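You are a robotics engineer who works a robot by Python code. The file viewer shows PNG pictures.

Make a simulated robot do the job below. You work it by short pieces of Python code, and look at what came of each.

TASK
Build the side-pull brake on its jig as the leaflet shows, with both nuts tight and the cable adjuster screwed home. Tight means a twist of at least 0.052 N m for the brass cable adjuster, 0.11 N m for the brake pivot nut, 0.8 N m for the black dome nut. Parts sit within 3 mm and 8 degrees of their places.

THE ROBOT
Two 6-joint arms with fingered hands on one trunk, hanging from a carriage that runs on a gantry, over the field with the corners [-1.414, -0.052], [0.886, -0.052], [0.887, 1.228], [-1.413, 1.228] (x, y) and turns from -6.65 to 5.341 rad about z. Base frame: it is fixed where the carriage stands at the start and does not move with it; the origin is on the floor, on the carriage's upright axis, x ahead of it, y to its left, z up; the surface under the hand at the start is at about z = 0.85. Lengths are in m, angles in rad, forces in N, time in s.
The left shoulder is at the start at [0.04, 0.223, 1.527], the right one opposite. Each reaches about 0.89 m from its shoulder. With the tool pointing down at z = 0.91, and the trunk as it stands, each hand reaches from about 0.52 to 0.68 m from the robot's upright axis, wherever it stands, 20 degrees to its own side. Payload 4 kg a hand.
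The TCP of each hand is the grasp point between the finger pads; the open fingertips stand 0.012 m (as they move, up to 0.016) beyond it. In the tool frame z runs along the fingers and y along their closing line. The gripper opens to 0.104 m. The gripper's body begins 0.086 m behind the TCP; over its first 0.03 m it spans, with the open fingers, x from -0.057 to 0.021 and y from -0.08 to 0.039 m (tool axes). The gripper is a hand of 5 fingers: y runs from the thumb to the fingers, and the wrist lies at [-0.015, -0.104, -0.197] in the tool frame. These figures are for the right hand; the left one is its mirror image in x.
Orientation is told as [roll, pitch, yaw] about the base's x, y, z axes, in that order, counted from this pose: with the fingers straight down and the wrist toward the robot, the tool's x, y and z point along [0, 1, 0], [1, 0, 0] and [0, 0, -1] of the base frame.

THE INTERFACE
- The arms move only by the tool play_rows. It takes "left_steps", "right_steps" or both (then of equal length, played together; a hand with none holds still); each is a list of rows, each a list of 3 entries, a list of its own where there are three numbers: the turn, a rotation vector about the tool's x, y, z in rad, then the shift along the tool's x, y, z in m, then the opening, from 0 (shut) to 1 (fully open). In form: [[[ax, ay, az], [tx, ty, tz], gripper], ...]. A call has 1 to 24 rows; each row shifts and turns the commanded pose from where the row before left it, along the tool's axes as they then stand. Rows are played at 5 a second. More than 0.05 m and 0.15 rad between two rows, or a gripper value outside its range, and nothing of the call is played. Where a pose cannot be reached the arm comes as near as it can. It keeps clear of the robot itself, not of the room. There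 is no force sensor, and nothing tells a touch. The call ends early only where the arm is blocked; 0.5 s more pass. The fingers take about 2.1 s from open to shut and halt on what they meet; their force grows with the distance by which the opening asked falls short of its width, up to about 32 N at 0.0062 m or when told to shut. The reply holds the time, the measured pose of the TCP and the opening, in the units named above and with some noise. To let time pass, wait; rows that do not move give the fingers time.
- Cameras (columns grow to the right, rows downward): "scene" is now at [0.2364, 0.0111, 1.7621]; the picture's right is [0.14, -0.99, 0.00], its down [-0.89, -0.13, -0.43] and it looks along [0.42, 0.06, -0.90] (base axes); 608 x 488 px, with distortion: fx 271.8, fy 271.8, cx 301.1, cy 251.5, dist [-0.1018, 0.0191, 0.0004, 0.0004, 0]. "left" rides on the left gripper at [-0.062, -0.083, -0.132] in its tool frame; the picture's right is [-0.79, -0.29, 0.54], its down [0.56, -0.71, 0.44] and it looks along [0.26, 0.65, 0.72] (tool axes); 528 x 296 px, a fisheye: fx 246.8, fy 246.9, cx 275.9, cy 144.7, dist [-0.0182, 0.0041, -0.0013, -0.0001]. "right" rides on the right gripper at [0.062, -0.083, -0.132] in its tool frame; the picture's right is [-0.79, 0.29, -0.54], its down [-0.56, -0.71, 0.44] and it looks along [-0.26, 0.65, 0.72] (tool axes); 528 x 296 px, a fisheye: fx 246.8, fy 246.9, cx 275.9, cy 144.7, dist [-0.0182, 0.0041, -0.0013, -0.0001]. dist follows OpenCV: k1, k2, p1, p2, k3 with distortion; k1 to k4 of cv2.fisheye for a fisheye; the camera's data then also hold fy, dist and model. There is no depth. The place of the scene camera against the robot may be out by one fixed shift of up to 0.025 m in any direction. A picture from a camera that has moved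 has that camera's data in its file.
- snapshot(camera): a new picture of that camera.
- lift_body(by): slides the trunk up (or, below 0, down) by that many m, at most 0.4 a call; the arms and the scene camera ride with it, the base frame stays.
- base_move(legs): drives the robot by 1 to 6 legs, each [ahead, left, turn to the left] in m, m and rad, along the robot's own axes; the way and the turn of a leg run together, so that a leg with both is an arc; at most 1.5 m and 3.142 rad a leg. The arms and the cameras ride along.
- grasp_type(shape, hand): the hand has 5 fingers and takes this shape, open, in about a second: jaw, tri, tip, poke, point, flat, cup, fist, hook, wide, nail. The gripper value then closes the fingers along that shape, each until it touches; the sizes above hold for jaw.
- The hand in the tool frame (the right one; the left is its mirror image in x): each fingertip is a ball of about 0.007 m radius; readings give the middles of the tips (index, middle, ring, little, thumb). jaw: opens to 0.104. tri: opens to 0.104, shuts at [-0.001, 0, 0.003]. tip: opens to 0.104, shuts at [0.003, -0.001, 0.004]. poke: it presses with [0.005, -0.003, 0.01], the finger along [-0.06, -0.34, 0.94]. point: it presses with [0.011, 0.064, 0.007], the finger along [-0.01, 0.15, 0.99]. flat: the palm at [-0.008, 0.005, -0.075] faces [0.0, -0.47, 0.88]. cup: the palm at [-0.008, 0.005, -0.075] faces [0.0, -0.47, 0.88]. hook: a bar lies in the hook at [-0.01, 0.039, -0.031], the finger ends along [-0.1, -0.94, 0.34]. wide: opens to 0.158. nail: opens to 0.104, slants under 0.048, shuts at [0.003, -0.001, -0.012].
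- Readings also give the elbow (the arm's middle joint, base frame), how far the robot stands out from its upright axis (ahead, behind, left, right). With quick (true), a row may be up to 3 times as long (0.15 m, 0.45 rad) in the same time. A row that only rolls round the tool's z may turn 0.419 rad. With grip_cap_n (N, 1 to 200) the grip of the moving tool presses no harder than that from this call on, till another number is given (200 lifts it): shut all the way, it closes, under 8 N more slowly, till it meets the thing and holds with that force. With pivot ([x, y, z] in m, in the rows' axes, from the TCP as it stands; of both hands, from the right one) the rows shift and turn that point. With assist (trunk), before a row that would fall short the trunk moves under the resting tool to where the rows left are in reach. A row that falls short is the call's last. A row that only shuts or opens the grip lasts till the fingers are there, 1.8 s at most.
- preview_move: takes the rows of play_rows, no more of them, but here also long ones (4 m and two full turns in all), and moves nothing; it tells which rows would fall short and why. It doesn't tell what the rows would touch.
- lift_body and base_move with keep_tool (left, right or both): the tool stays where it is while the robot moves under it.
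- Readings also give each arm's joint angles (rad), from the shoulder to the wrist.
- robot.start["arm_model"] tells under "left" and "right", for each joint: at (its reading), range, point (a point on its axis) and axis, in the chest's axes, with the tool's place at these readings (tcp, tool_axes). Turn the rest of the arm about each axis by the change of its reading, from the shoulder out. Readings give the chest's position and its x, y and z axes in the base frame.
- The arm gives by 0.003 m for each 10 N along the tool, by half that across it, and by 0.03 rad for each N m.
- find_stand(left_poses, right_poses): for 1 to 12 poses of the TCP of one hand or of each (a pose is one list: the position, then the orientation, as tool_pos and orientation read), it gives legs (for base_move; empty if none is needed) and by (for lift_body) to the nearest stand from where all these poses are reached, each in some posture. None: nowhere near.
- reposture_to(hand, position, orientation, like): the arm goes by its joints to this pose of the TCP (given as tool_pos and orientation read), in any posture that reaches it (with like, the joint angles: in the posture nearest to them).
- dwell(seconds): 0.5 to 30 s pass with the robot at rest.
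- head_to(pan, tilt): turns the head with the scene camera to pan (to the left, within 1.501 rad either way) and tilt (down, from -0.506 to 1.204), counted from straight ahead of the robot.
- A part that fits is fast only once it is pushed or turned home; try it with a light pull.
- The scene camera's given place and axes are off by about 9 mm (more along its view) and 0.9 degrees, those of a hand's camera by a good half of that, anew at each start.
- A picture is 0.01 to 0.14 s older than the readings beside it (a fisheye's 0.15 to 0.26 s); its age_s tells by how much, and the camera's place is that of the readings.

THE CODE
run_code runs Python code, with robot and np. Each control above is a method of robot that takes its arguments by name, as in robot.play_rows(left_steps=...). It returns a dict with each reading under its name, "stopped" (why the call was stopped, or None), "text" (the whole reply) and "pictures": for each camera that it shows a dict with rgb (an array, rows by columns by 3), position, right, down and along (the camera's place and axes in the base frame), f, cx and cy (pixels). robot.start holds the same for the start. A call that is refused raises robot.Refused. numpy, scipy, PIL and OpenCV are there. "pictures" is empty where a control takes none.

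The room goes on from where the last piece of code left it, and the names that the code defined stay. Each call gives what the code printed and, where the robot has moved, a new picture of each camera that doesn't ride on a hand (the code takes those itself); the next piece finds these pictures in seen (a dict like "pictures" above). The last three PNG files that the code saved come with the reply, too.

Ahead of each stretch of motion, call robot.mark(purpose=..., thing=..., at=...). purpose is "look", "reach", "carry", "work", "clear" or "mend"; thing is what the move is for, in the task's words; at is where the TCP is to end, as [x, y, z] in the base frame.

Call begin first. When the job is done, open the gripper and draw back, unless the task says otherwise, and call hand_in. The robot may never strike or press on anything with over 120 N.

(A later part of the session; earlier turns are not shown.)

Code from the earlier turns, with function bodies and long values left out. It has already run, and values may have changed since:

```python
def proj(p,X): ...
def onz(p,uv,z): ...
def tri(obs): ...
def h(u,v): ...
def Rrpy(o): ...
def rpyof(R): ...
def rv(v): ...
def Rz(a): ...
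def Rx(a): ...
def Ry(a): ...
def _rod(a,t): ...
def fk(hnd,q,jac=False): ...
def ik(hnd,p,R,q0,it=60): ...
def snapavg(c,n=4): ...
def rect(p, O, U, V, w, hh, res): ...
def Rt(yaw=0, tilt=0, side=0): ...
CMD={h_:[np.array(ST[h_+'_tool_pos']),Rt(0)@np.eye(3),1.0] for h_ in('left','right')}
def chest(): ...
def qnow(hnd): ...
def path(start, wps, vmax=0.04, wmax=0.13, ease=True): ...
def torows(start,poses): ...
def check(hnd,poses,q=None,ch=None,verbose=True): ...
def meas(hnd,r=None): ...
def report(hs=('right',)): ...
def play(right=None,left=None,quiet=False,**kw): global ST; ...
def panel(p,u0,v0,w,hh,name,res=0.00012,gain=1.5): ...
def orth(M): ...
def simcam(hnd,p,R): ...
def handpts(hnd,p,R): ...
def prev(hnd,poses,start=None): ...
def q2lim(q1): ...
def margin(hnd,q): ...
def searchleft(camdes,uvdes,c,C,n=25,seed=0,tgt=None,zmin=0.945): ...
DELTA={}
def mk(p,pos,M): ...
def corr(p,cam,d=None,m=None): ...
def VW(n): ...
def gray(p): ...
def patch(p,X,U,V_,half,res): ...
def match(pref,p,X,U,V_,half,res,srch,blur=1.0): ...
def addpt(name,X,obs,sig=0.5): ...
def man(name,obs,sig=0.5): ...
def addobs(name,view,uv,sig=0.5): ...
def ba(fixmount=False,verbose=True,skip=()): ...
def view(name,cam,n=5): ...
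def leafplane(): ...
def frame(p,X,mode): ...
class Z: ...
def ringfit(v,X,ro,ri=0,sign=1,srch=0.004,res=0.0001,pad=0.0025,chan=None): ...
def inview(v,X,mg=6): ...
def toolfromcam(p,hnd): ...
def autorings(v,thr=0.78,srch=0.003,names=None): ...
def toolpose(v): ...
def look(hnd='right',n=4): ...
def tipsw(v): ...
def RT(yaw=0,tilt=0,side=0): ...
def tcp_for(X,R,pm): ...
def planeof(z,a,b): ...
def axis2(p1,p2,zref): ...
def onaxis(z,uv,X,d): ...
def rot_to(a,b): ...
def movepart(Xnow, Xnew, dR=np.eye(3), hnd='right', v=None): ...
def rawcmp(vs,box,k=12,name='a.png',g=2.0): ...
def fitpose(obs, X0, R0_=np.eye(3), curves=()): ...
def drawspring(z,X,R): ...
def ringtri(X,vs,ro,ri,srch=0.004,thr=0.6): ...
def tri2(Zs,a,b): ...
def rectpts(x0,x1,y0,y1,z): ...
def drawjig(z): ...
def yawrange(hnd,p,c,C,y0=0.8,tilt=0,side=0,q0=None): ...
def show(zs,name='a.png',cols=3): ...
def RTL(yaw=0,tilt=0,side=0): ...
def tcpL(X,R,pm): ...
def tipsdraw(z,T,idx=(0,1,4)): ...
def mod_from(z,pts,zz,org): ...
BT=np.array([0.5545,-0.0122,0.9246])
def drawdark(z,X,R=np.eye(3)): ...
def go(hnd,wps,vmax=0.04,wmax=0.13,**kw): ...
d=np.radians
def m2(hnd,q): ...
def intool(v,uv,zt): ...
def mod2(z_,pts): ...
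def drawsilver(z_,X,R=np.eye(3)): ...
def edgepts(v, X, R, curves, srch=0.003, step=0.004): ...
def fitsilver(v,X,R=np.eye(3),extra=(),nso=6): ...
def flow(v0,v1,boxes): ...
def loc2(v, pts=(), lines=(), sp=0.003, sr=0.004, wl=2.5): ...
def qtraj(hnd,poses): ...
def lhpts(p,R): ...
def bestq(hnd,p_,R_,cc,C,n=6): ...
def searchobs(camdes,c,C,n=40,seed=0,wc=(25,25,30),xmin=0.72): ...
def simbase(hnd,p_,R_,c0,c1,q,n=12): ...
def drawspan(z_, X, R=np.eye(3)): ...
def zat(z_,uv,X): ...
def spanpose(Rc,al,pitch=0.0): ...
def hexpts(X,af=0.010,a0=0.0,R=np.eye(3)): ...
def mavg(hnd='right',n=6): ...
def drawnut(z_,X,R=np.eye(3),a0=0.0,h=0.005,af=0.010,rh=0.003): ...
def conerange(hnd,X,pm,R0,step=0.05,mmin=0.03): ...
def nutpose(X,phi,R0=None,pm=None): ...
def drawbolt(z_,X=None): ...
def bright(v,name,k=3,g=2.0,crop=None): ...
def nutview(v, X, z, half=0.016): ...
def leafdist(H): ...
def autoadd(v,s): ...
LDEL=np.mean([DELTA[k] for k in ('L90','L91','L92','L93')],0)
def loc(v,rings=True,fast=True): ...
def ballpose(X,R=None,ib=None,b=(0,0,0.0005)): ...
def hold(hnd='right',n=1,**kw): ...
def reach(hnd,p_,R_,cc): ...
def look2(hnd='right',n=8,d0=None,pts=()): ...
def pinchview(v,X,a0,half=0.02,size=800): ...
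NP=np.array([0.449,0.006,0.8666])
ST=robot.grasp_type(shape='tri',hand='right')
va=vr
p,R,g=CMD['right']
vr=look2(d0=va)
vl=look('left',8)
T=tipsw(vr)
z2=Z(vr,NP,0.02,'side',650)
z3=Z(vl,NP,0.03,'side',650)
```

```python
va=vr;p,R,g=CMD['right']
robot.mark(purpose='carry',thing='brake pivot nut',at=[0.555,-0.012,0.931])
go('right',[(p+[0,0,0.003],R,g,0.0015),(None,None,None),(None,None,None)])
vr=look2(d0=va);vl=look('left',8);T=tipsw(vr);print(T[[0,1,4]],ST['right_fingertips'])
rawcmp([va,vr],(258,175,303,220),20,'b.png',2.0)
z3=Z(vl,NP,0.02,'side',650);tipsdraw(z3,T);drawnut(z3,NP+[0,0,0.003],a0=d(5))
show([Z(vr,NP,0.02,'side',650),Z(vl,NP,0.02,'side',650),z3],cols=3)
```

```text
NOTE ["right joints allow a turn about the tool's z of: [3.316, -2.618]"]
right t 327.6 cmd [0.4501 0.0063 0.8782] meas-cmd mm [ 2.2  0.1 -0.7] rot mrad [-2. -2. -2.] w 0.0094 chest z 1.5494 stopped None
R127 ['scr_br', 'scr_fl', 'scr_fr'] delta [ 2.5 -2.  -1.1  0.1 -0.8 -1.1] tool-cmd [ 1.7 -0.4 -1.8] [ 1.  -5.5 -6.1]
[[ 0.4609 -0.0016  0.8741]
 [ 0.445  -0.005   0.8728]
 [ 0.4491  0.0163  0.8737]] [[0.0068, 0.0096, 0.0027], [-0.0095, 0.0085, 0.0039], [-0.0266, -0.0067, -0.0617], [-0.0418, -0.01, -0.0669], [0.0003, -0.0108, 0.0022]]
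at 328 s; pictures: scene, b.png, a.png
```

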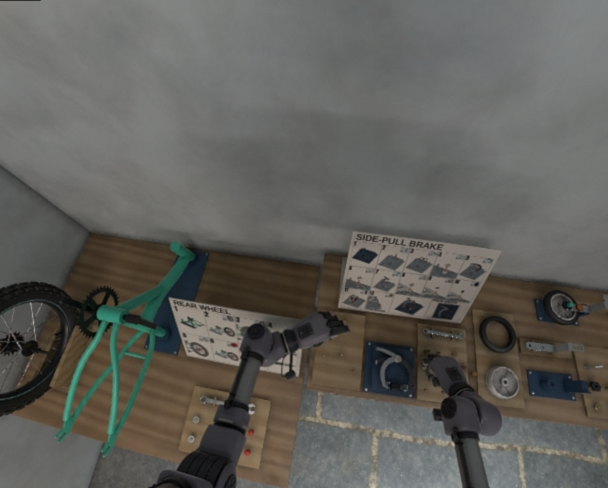

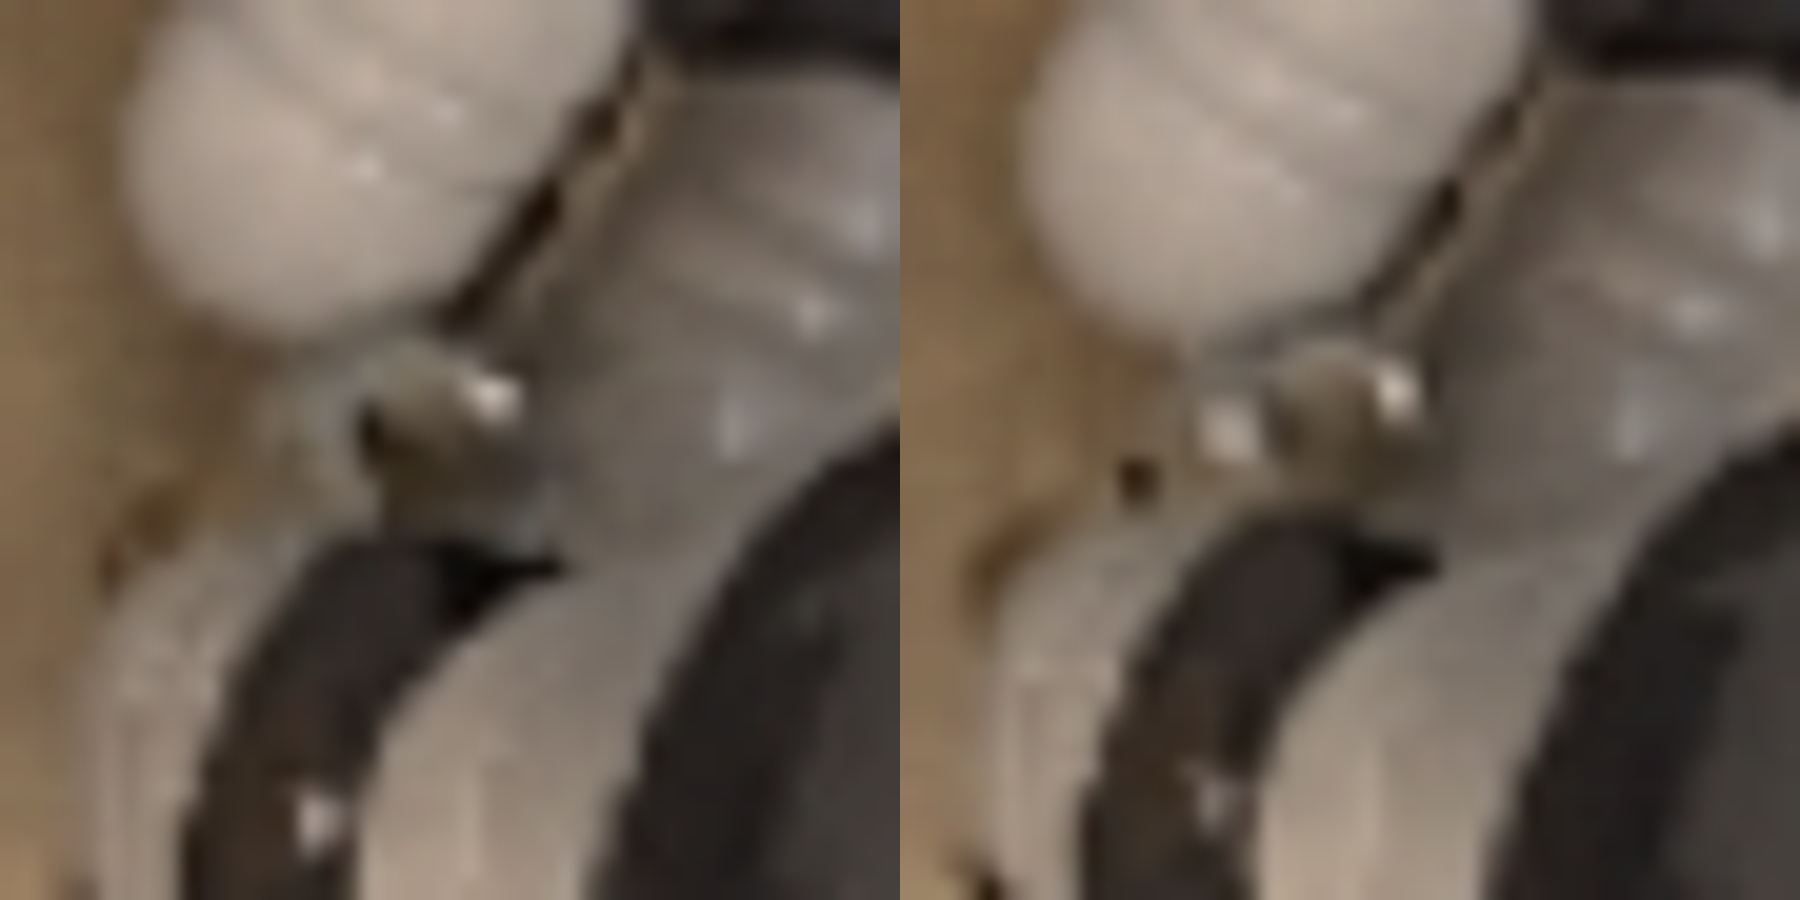

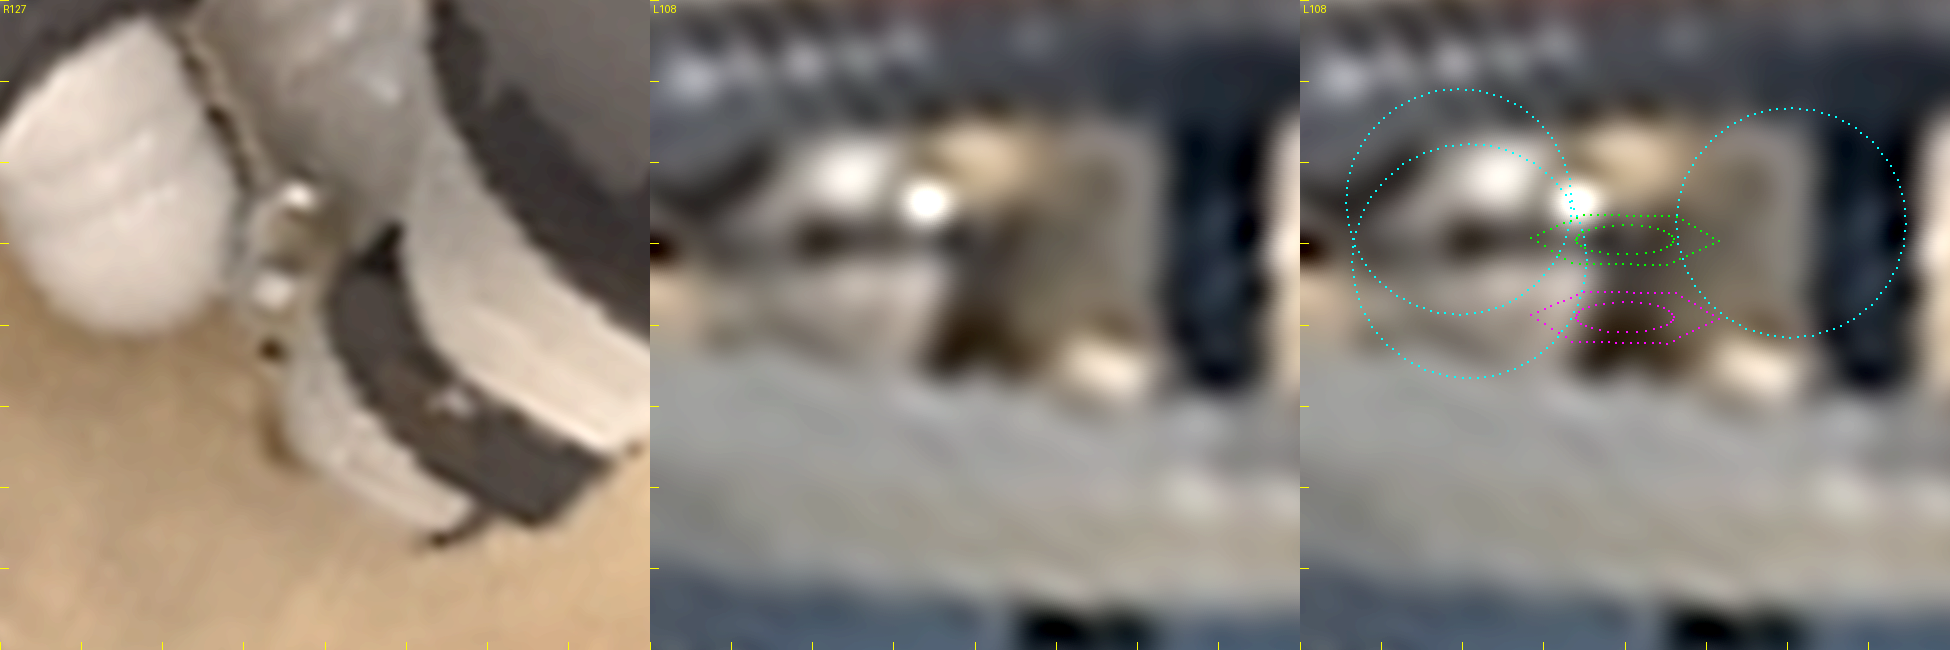

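```python
zt=Z('R126',NP,0.02,'side',650)
NutT=intool('R126',zt.uv(316,283),0.003)+[0,0,0.0025];print(NutT)
Rn=CMD['right'][1].copy();p,R,g=CMD['right'];X0=p+R@NutT;va=vr
BN=np.zeros(3)
w=[nutpose(X0+[0,0,0.005],0),nutpose(X0+[0.003,0,0.014],d(45))]
go('right',[(w[0][0],w[0][1],g,0.003),(w[1][0],w[1][1],g,0.004),(None,None,None),(None,None,None)])
vr=look2();vl=look('left',8);T=tipsw(vr);print(T[[0,1,4]],ST['right_fingertips'])
rawcmp([va,vr],(258,175,303,220),20,'b.png',2.0)
pp,RR=toolpose(vr);Xn=pp+RR@NutT
z3=Z(vl,Xn,0.02,'side',650);tipsdraw(z3,T);drawnut(z3,Xn,a0=d(50))
show([drawnut(Z(vr,Xn,0.02,'side',650),Xn,a0=d(50)),Z(vl,Xn,0.02,'side',650),z3],cols=3)
print(conerange('right',BT+[0,0,0.002],NutT,RT(d(76),d(2.3))))
```

```text
[-0.0021 -0.0002  0.0055]
NOTE ["right joints allow a turn about the tool's z of: [4.014, -1.745]"]
right t 330.1 cmd [0.4521 0.0076 0.8922] meas-cmd mm [ 1.6 -0.9  0. ] rot mrad [-6. -3. -1.] w 0.0084 chest z 1.5494 stopped None
R128 ['scr_fl', 'scr_fr'] delta [ 0.6  0.3 -0.2 -0.3  1.5 -0.6] tool-cmd [ 1.1  1.2 -0.3] [-4.5 -3.7 -1.9]
[[ 0.4649  0.0086  0.8885]
 [ 0.4562 -0.0037  0.8884]
 [ 0.4446  0.0136  0.8884]] [[0.0055, 0.0102, 0.0038], [-0.0095, 0.0085, 0.0039], [-0.0279, -0.0045, -0.0638], [-0.0431, -0.0077, -0.0691], [0.0, -0.0099, 0.003]]
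[(-88, array([-0.44, -0.16,  1.72, -0.37, -0.62,  0.33]), np.float64(1.71)), (60, array([ 0.12,  0.08,  1.36,  0.57, -1.97, -2.32]), np.float64(0.98))]
at 330 s; pictures: scene, b.png, a.png
```

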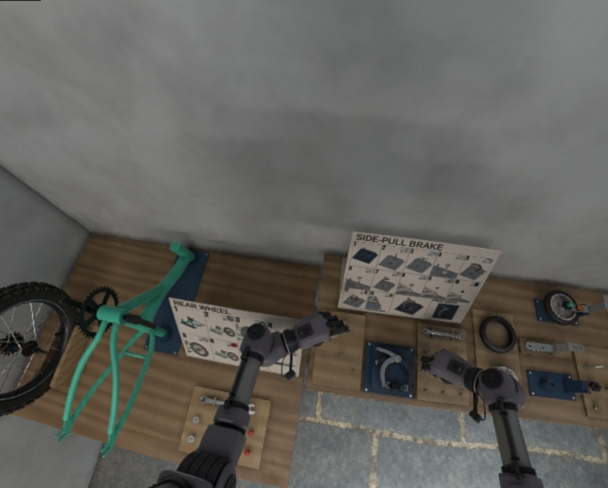

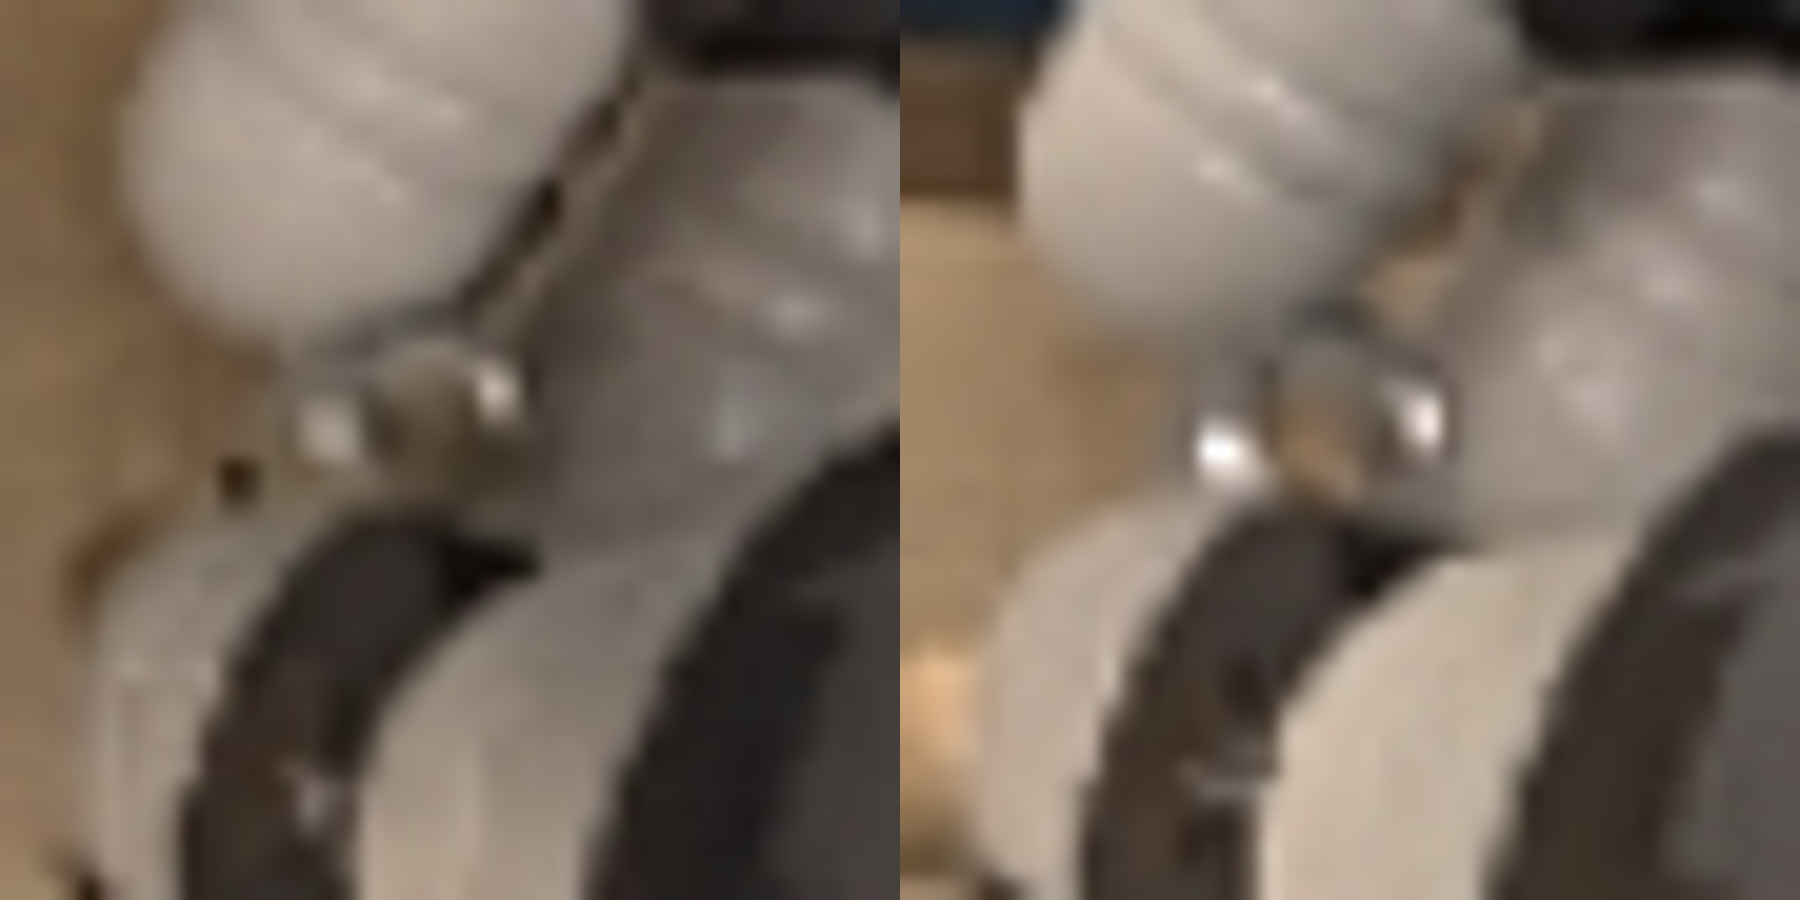

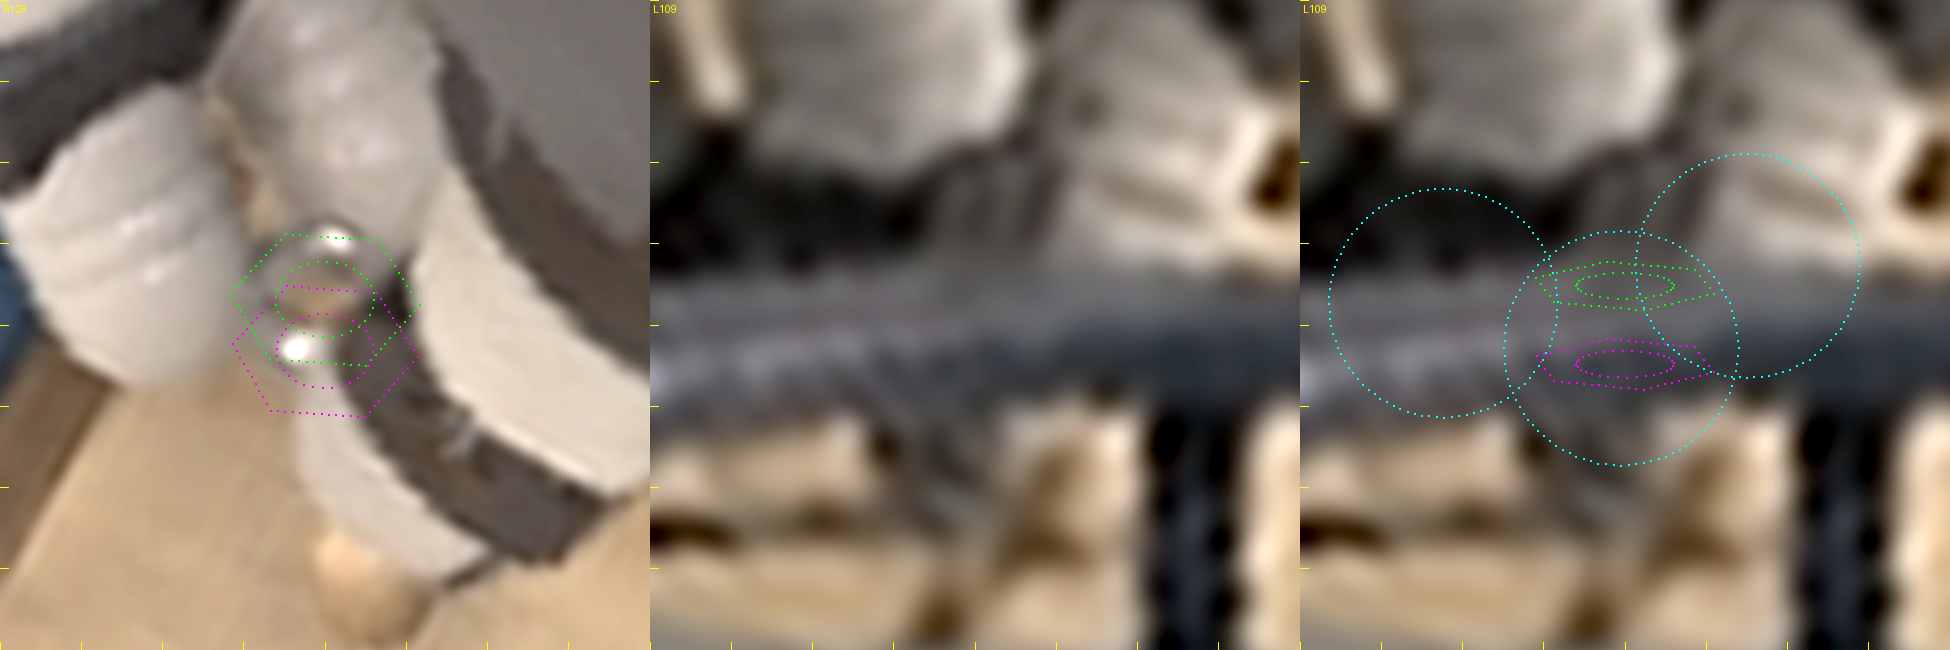

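```python
va=vr;g=CMD['right'][2];BN=np.array([-0.0008,0.0012,0.0])
PH0=d(116)
w=[nutpose([0.465,0.004,0.915],d(65)),nutpose([0.50,-0.004,0.938],d(88)),nutpose(BT+[-0.006,0,0.013],d(112)),nutpose(BT+[0,0,0.006],PH0)]
go('right',[(w[0][0],w[0][1],g,0.01),(w[1][0],w[1][1],g,0.012),(w[2][0],w[2][1],g,0.012),(w[3][0],w[3][1],g,0.004),(None,None,None),(None,None,None)])
vr=look2();vl=look('left',8);T=tipsw(vr);print(T[[0,1,4]],ST['right_fingertips'])
rawcmp([va,vr],(258,175,303,220),20,'b.png',2.0)
pp,RR=toolpose(vr);Xn=pp+RR@NutT;print(Xn);A0=d(5)+PH0
zs=[Z(vr,BT+[0,0,0.003],0.016,'side',800),Z(vl,BT+[0,0,0.003],0.016,'side',800),drawbolt(drawnut(Z(vr,BT+[0,0,0.003],0.016,'side',800),Xn,a0=A0)),tipsdraw(drawbolt(drawnut(Z(vl,BT+[0,0,0.003],0.016,'side',800),Xn,a0=A0)),T)]
show(zs,cols=2)
```

```text
NOTE ["right joints allow a turn about the tool's z of: [2.618, -0.175]"]
right t 334.2 cmd [ 0.5539 -0.0118  0.9361] meas-cmd mm [2.2 0.3 0.6] rot mrad [-3. -5. -7.] w 0.0036 chest z 1.5494 stopped None
R129 ['scr_br', 'scr_fr'] delta [ 1.   0.8  0.5 -1.5  2.3 -1.2] tool-cmd [ 0.5  1.8 -0.6] [-3.8 -0.9 -7.9]
[[ 0.5566  0.0001  0.9327]
 [ 0.5675 -0.0122  0.9316]
 [ 0.5478 -0.016   0.9316]] [[0.006, 0.0083, 0.0031], [-0.0104, 0.0082, 0.0043], [-0.0267, -0.0071, -0.0583], [-0.0417, -0.0101, -0.0641], [-0.0001, -0.009, 0.0036]]
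[ 0.5557 -0.0117  0.93  ]
at 334 s; pictures: scene, b.png, a.png
```

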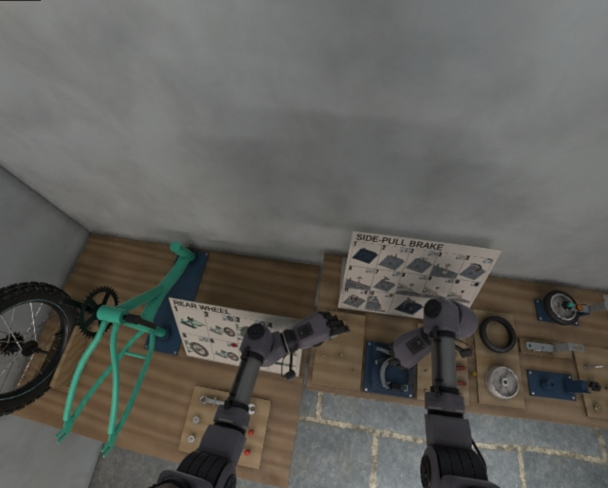

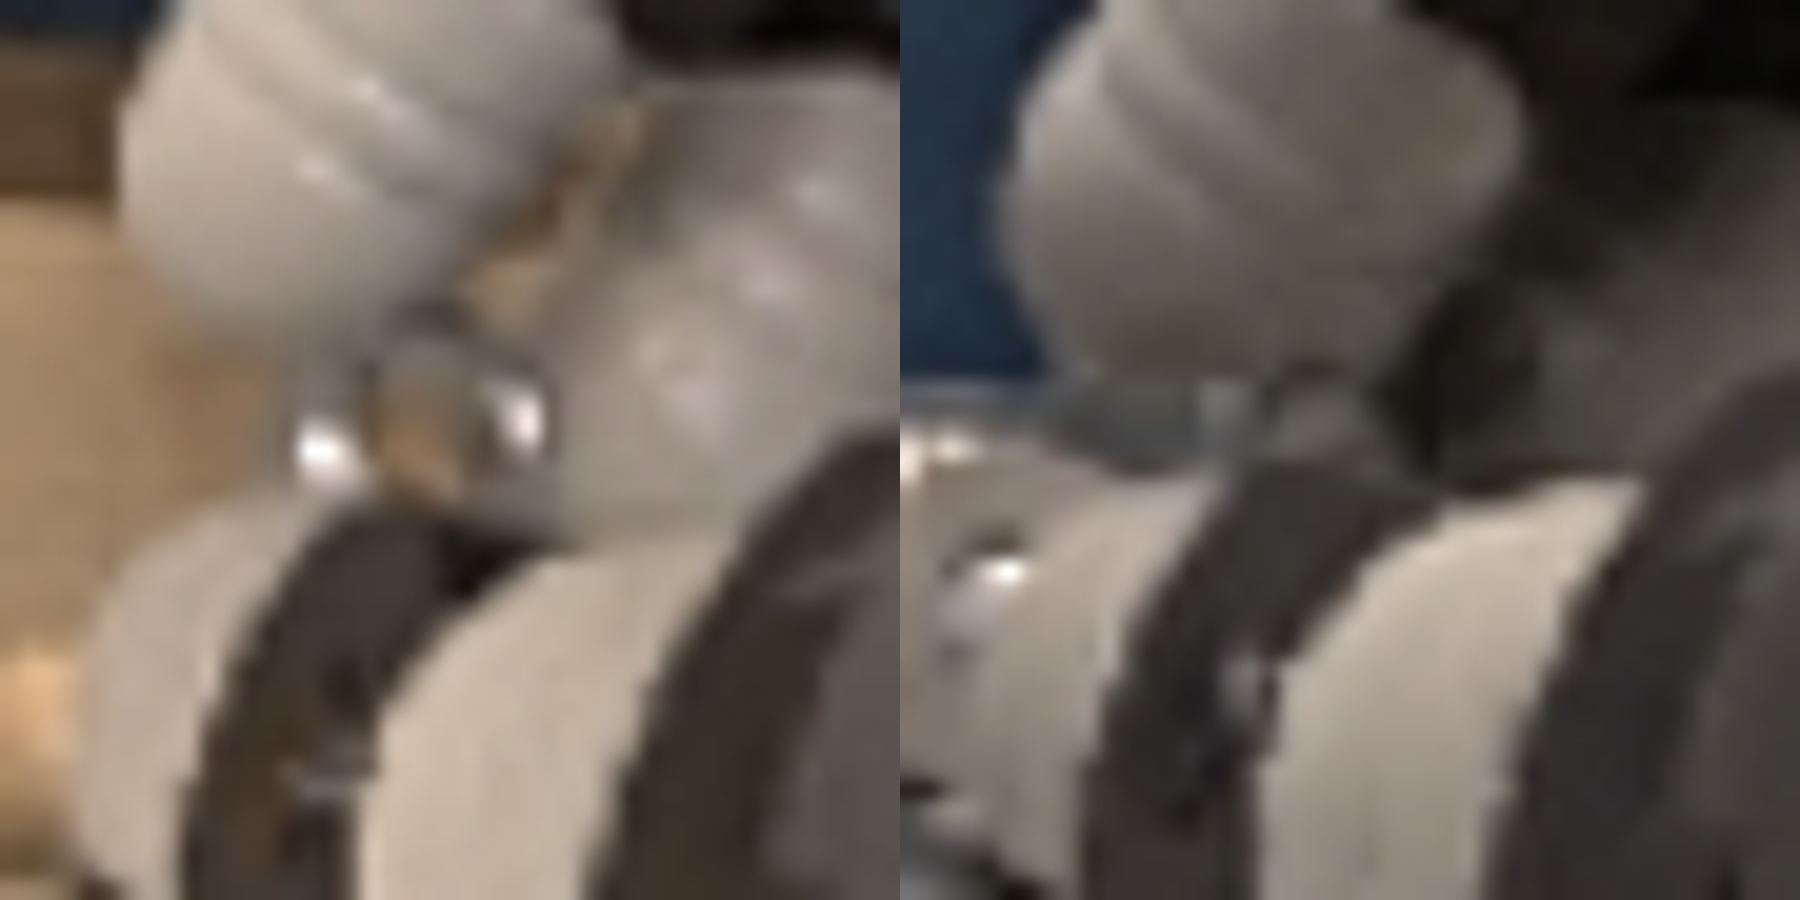

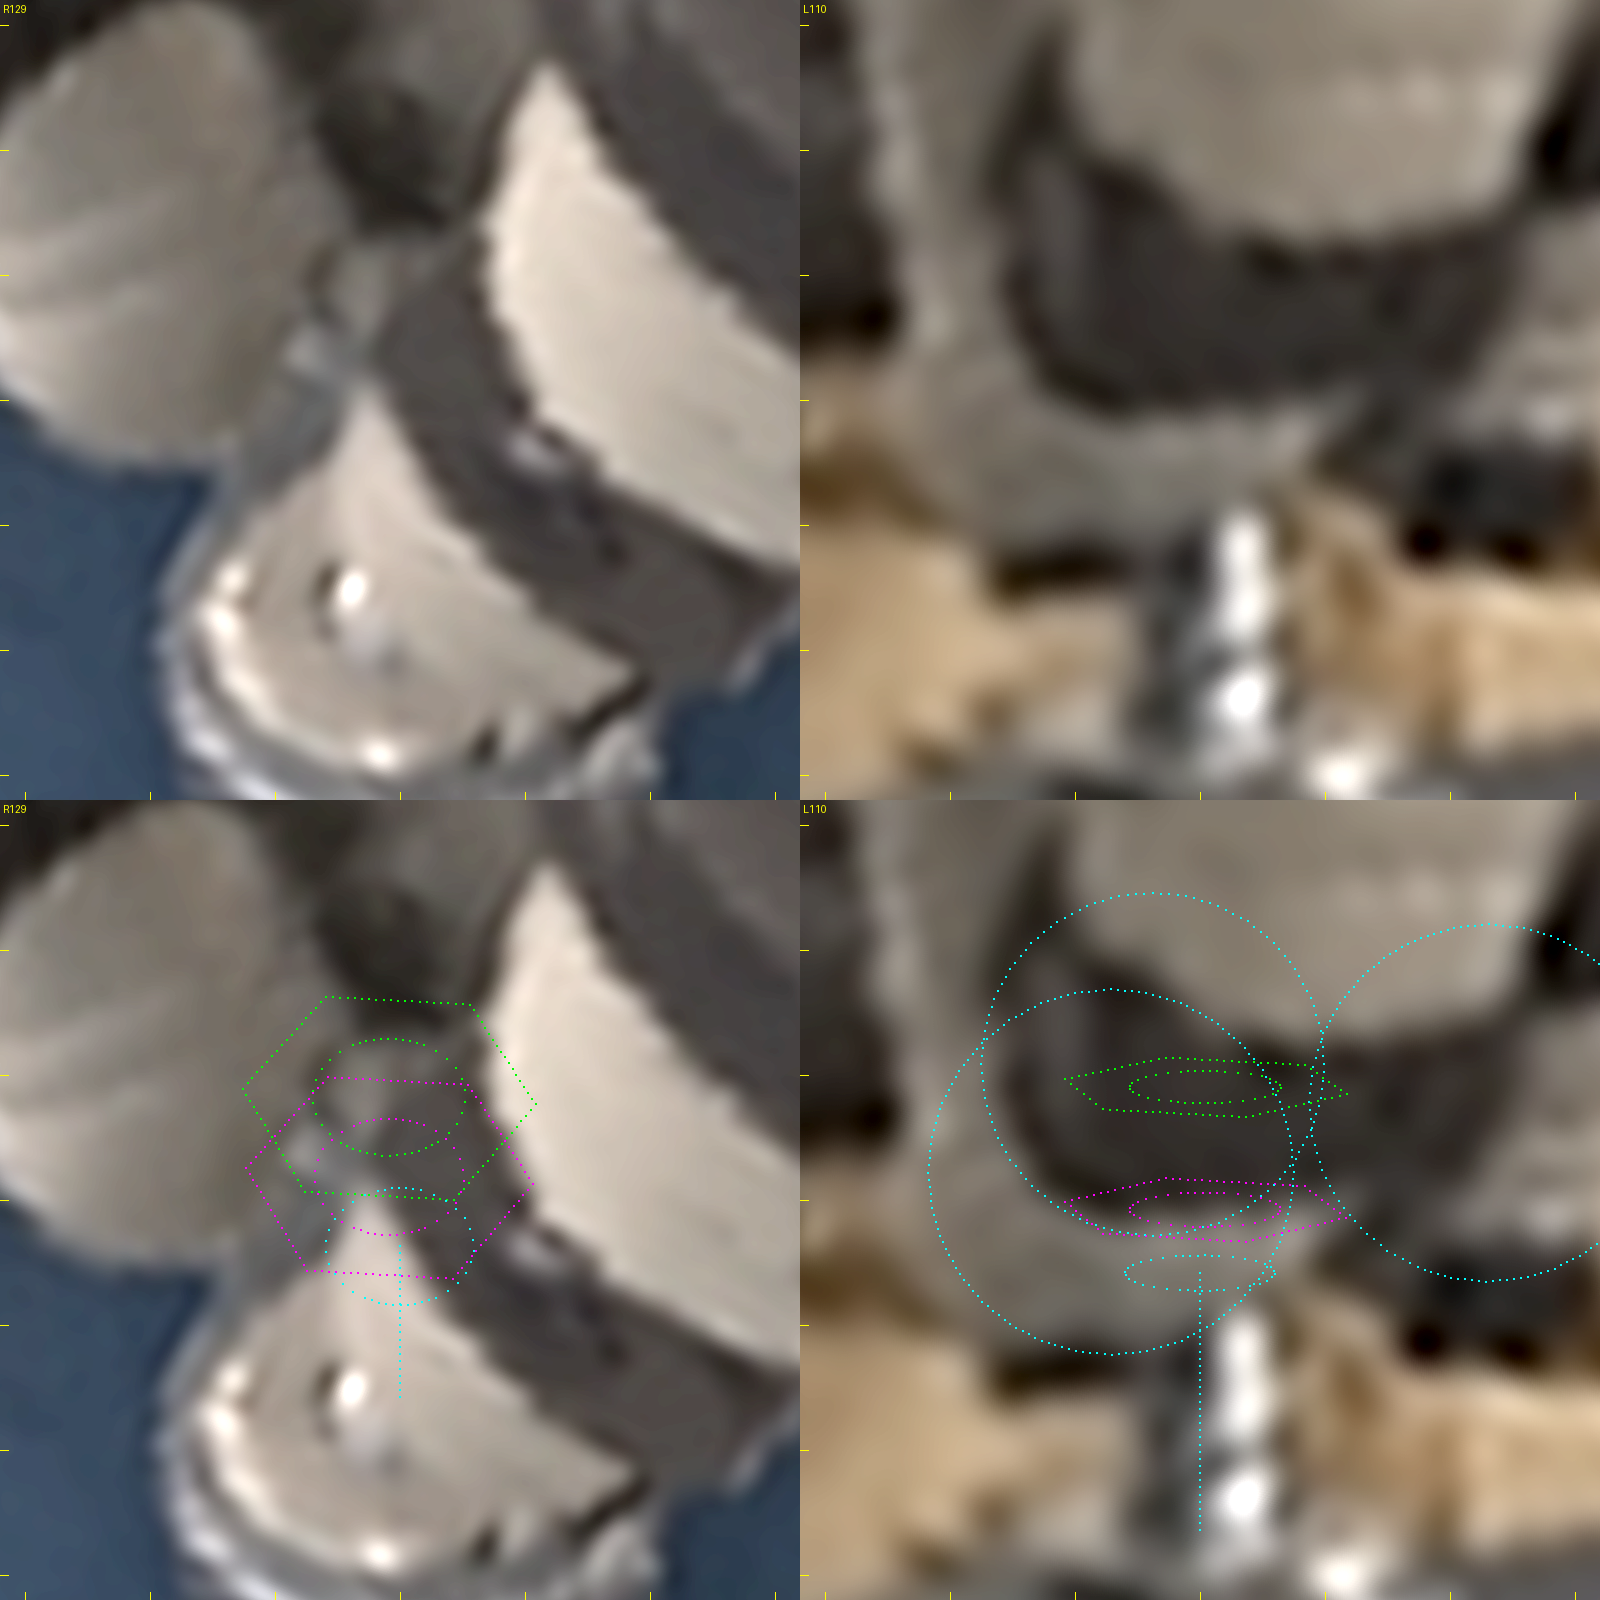

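```python
view('R129b','right',16);DELTA['R129b']=DELTA[vr].copy()
bright('R129b','a.png',3.5,2.0);rawcmp(['R129b'],(255,165,315,220),24,'b.png',3.2);bright(vl,'c.png',8,2.2,(300,110,528,280))
```

```text
at 334 s; pictures: a.png, b.png, c.png
```

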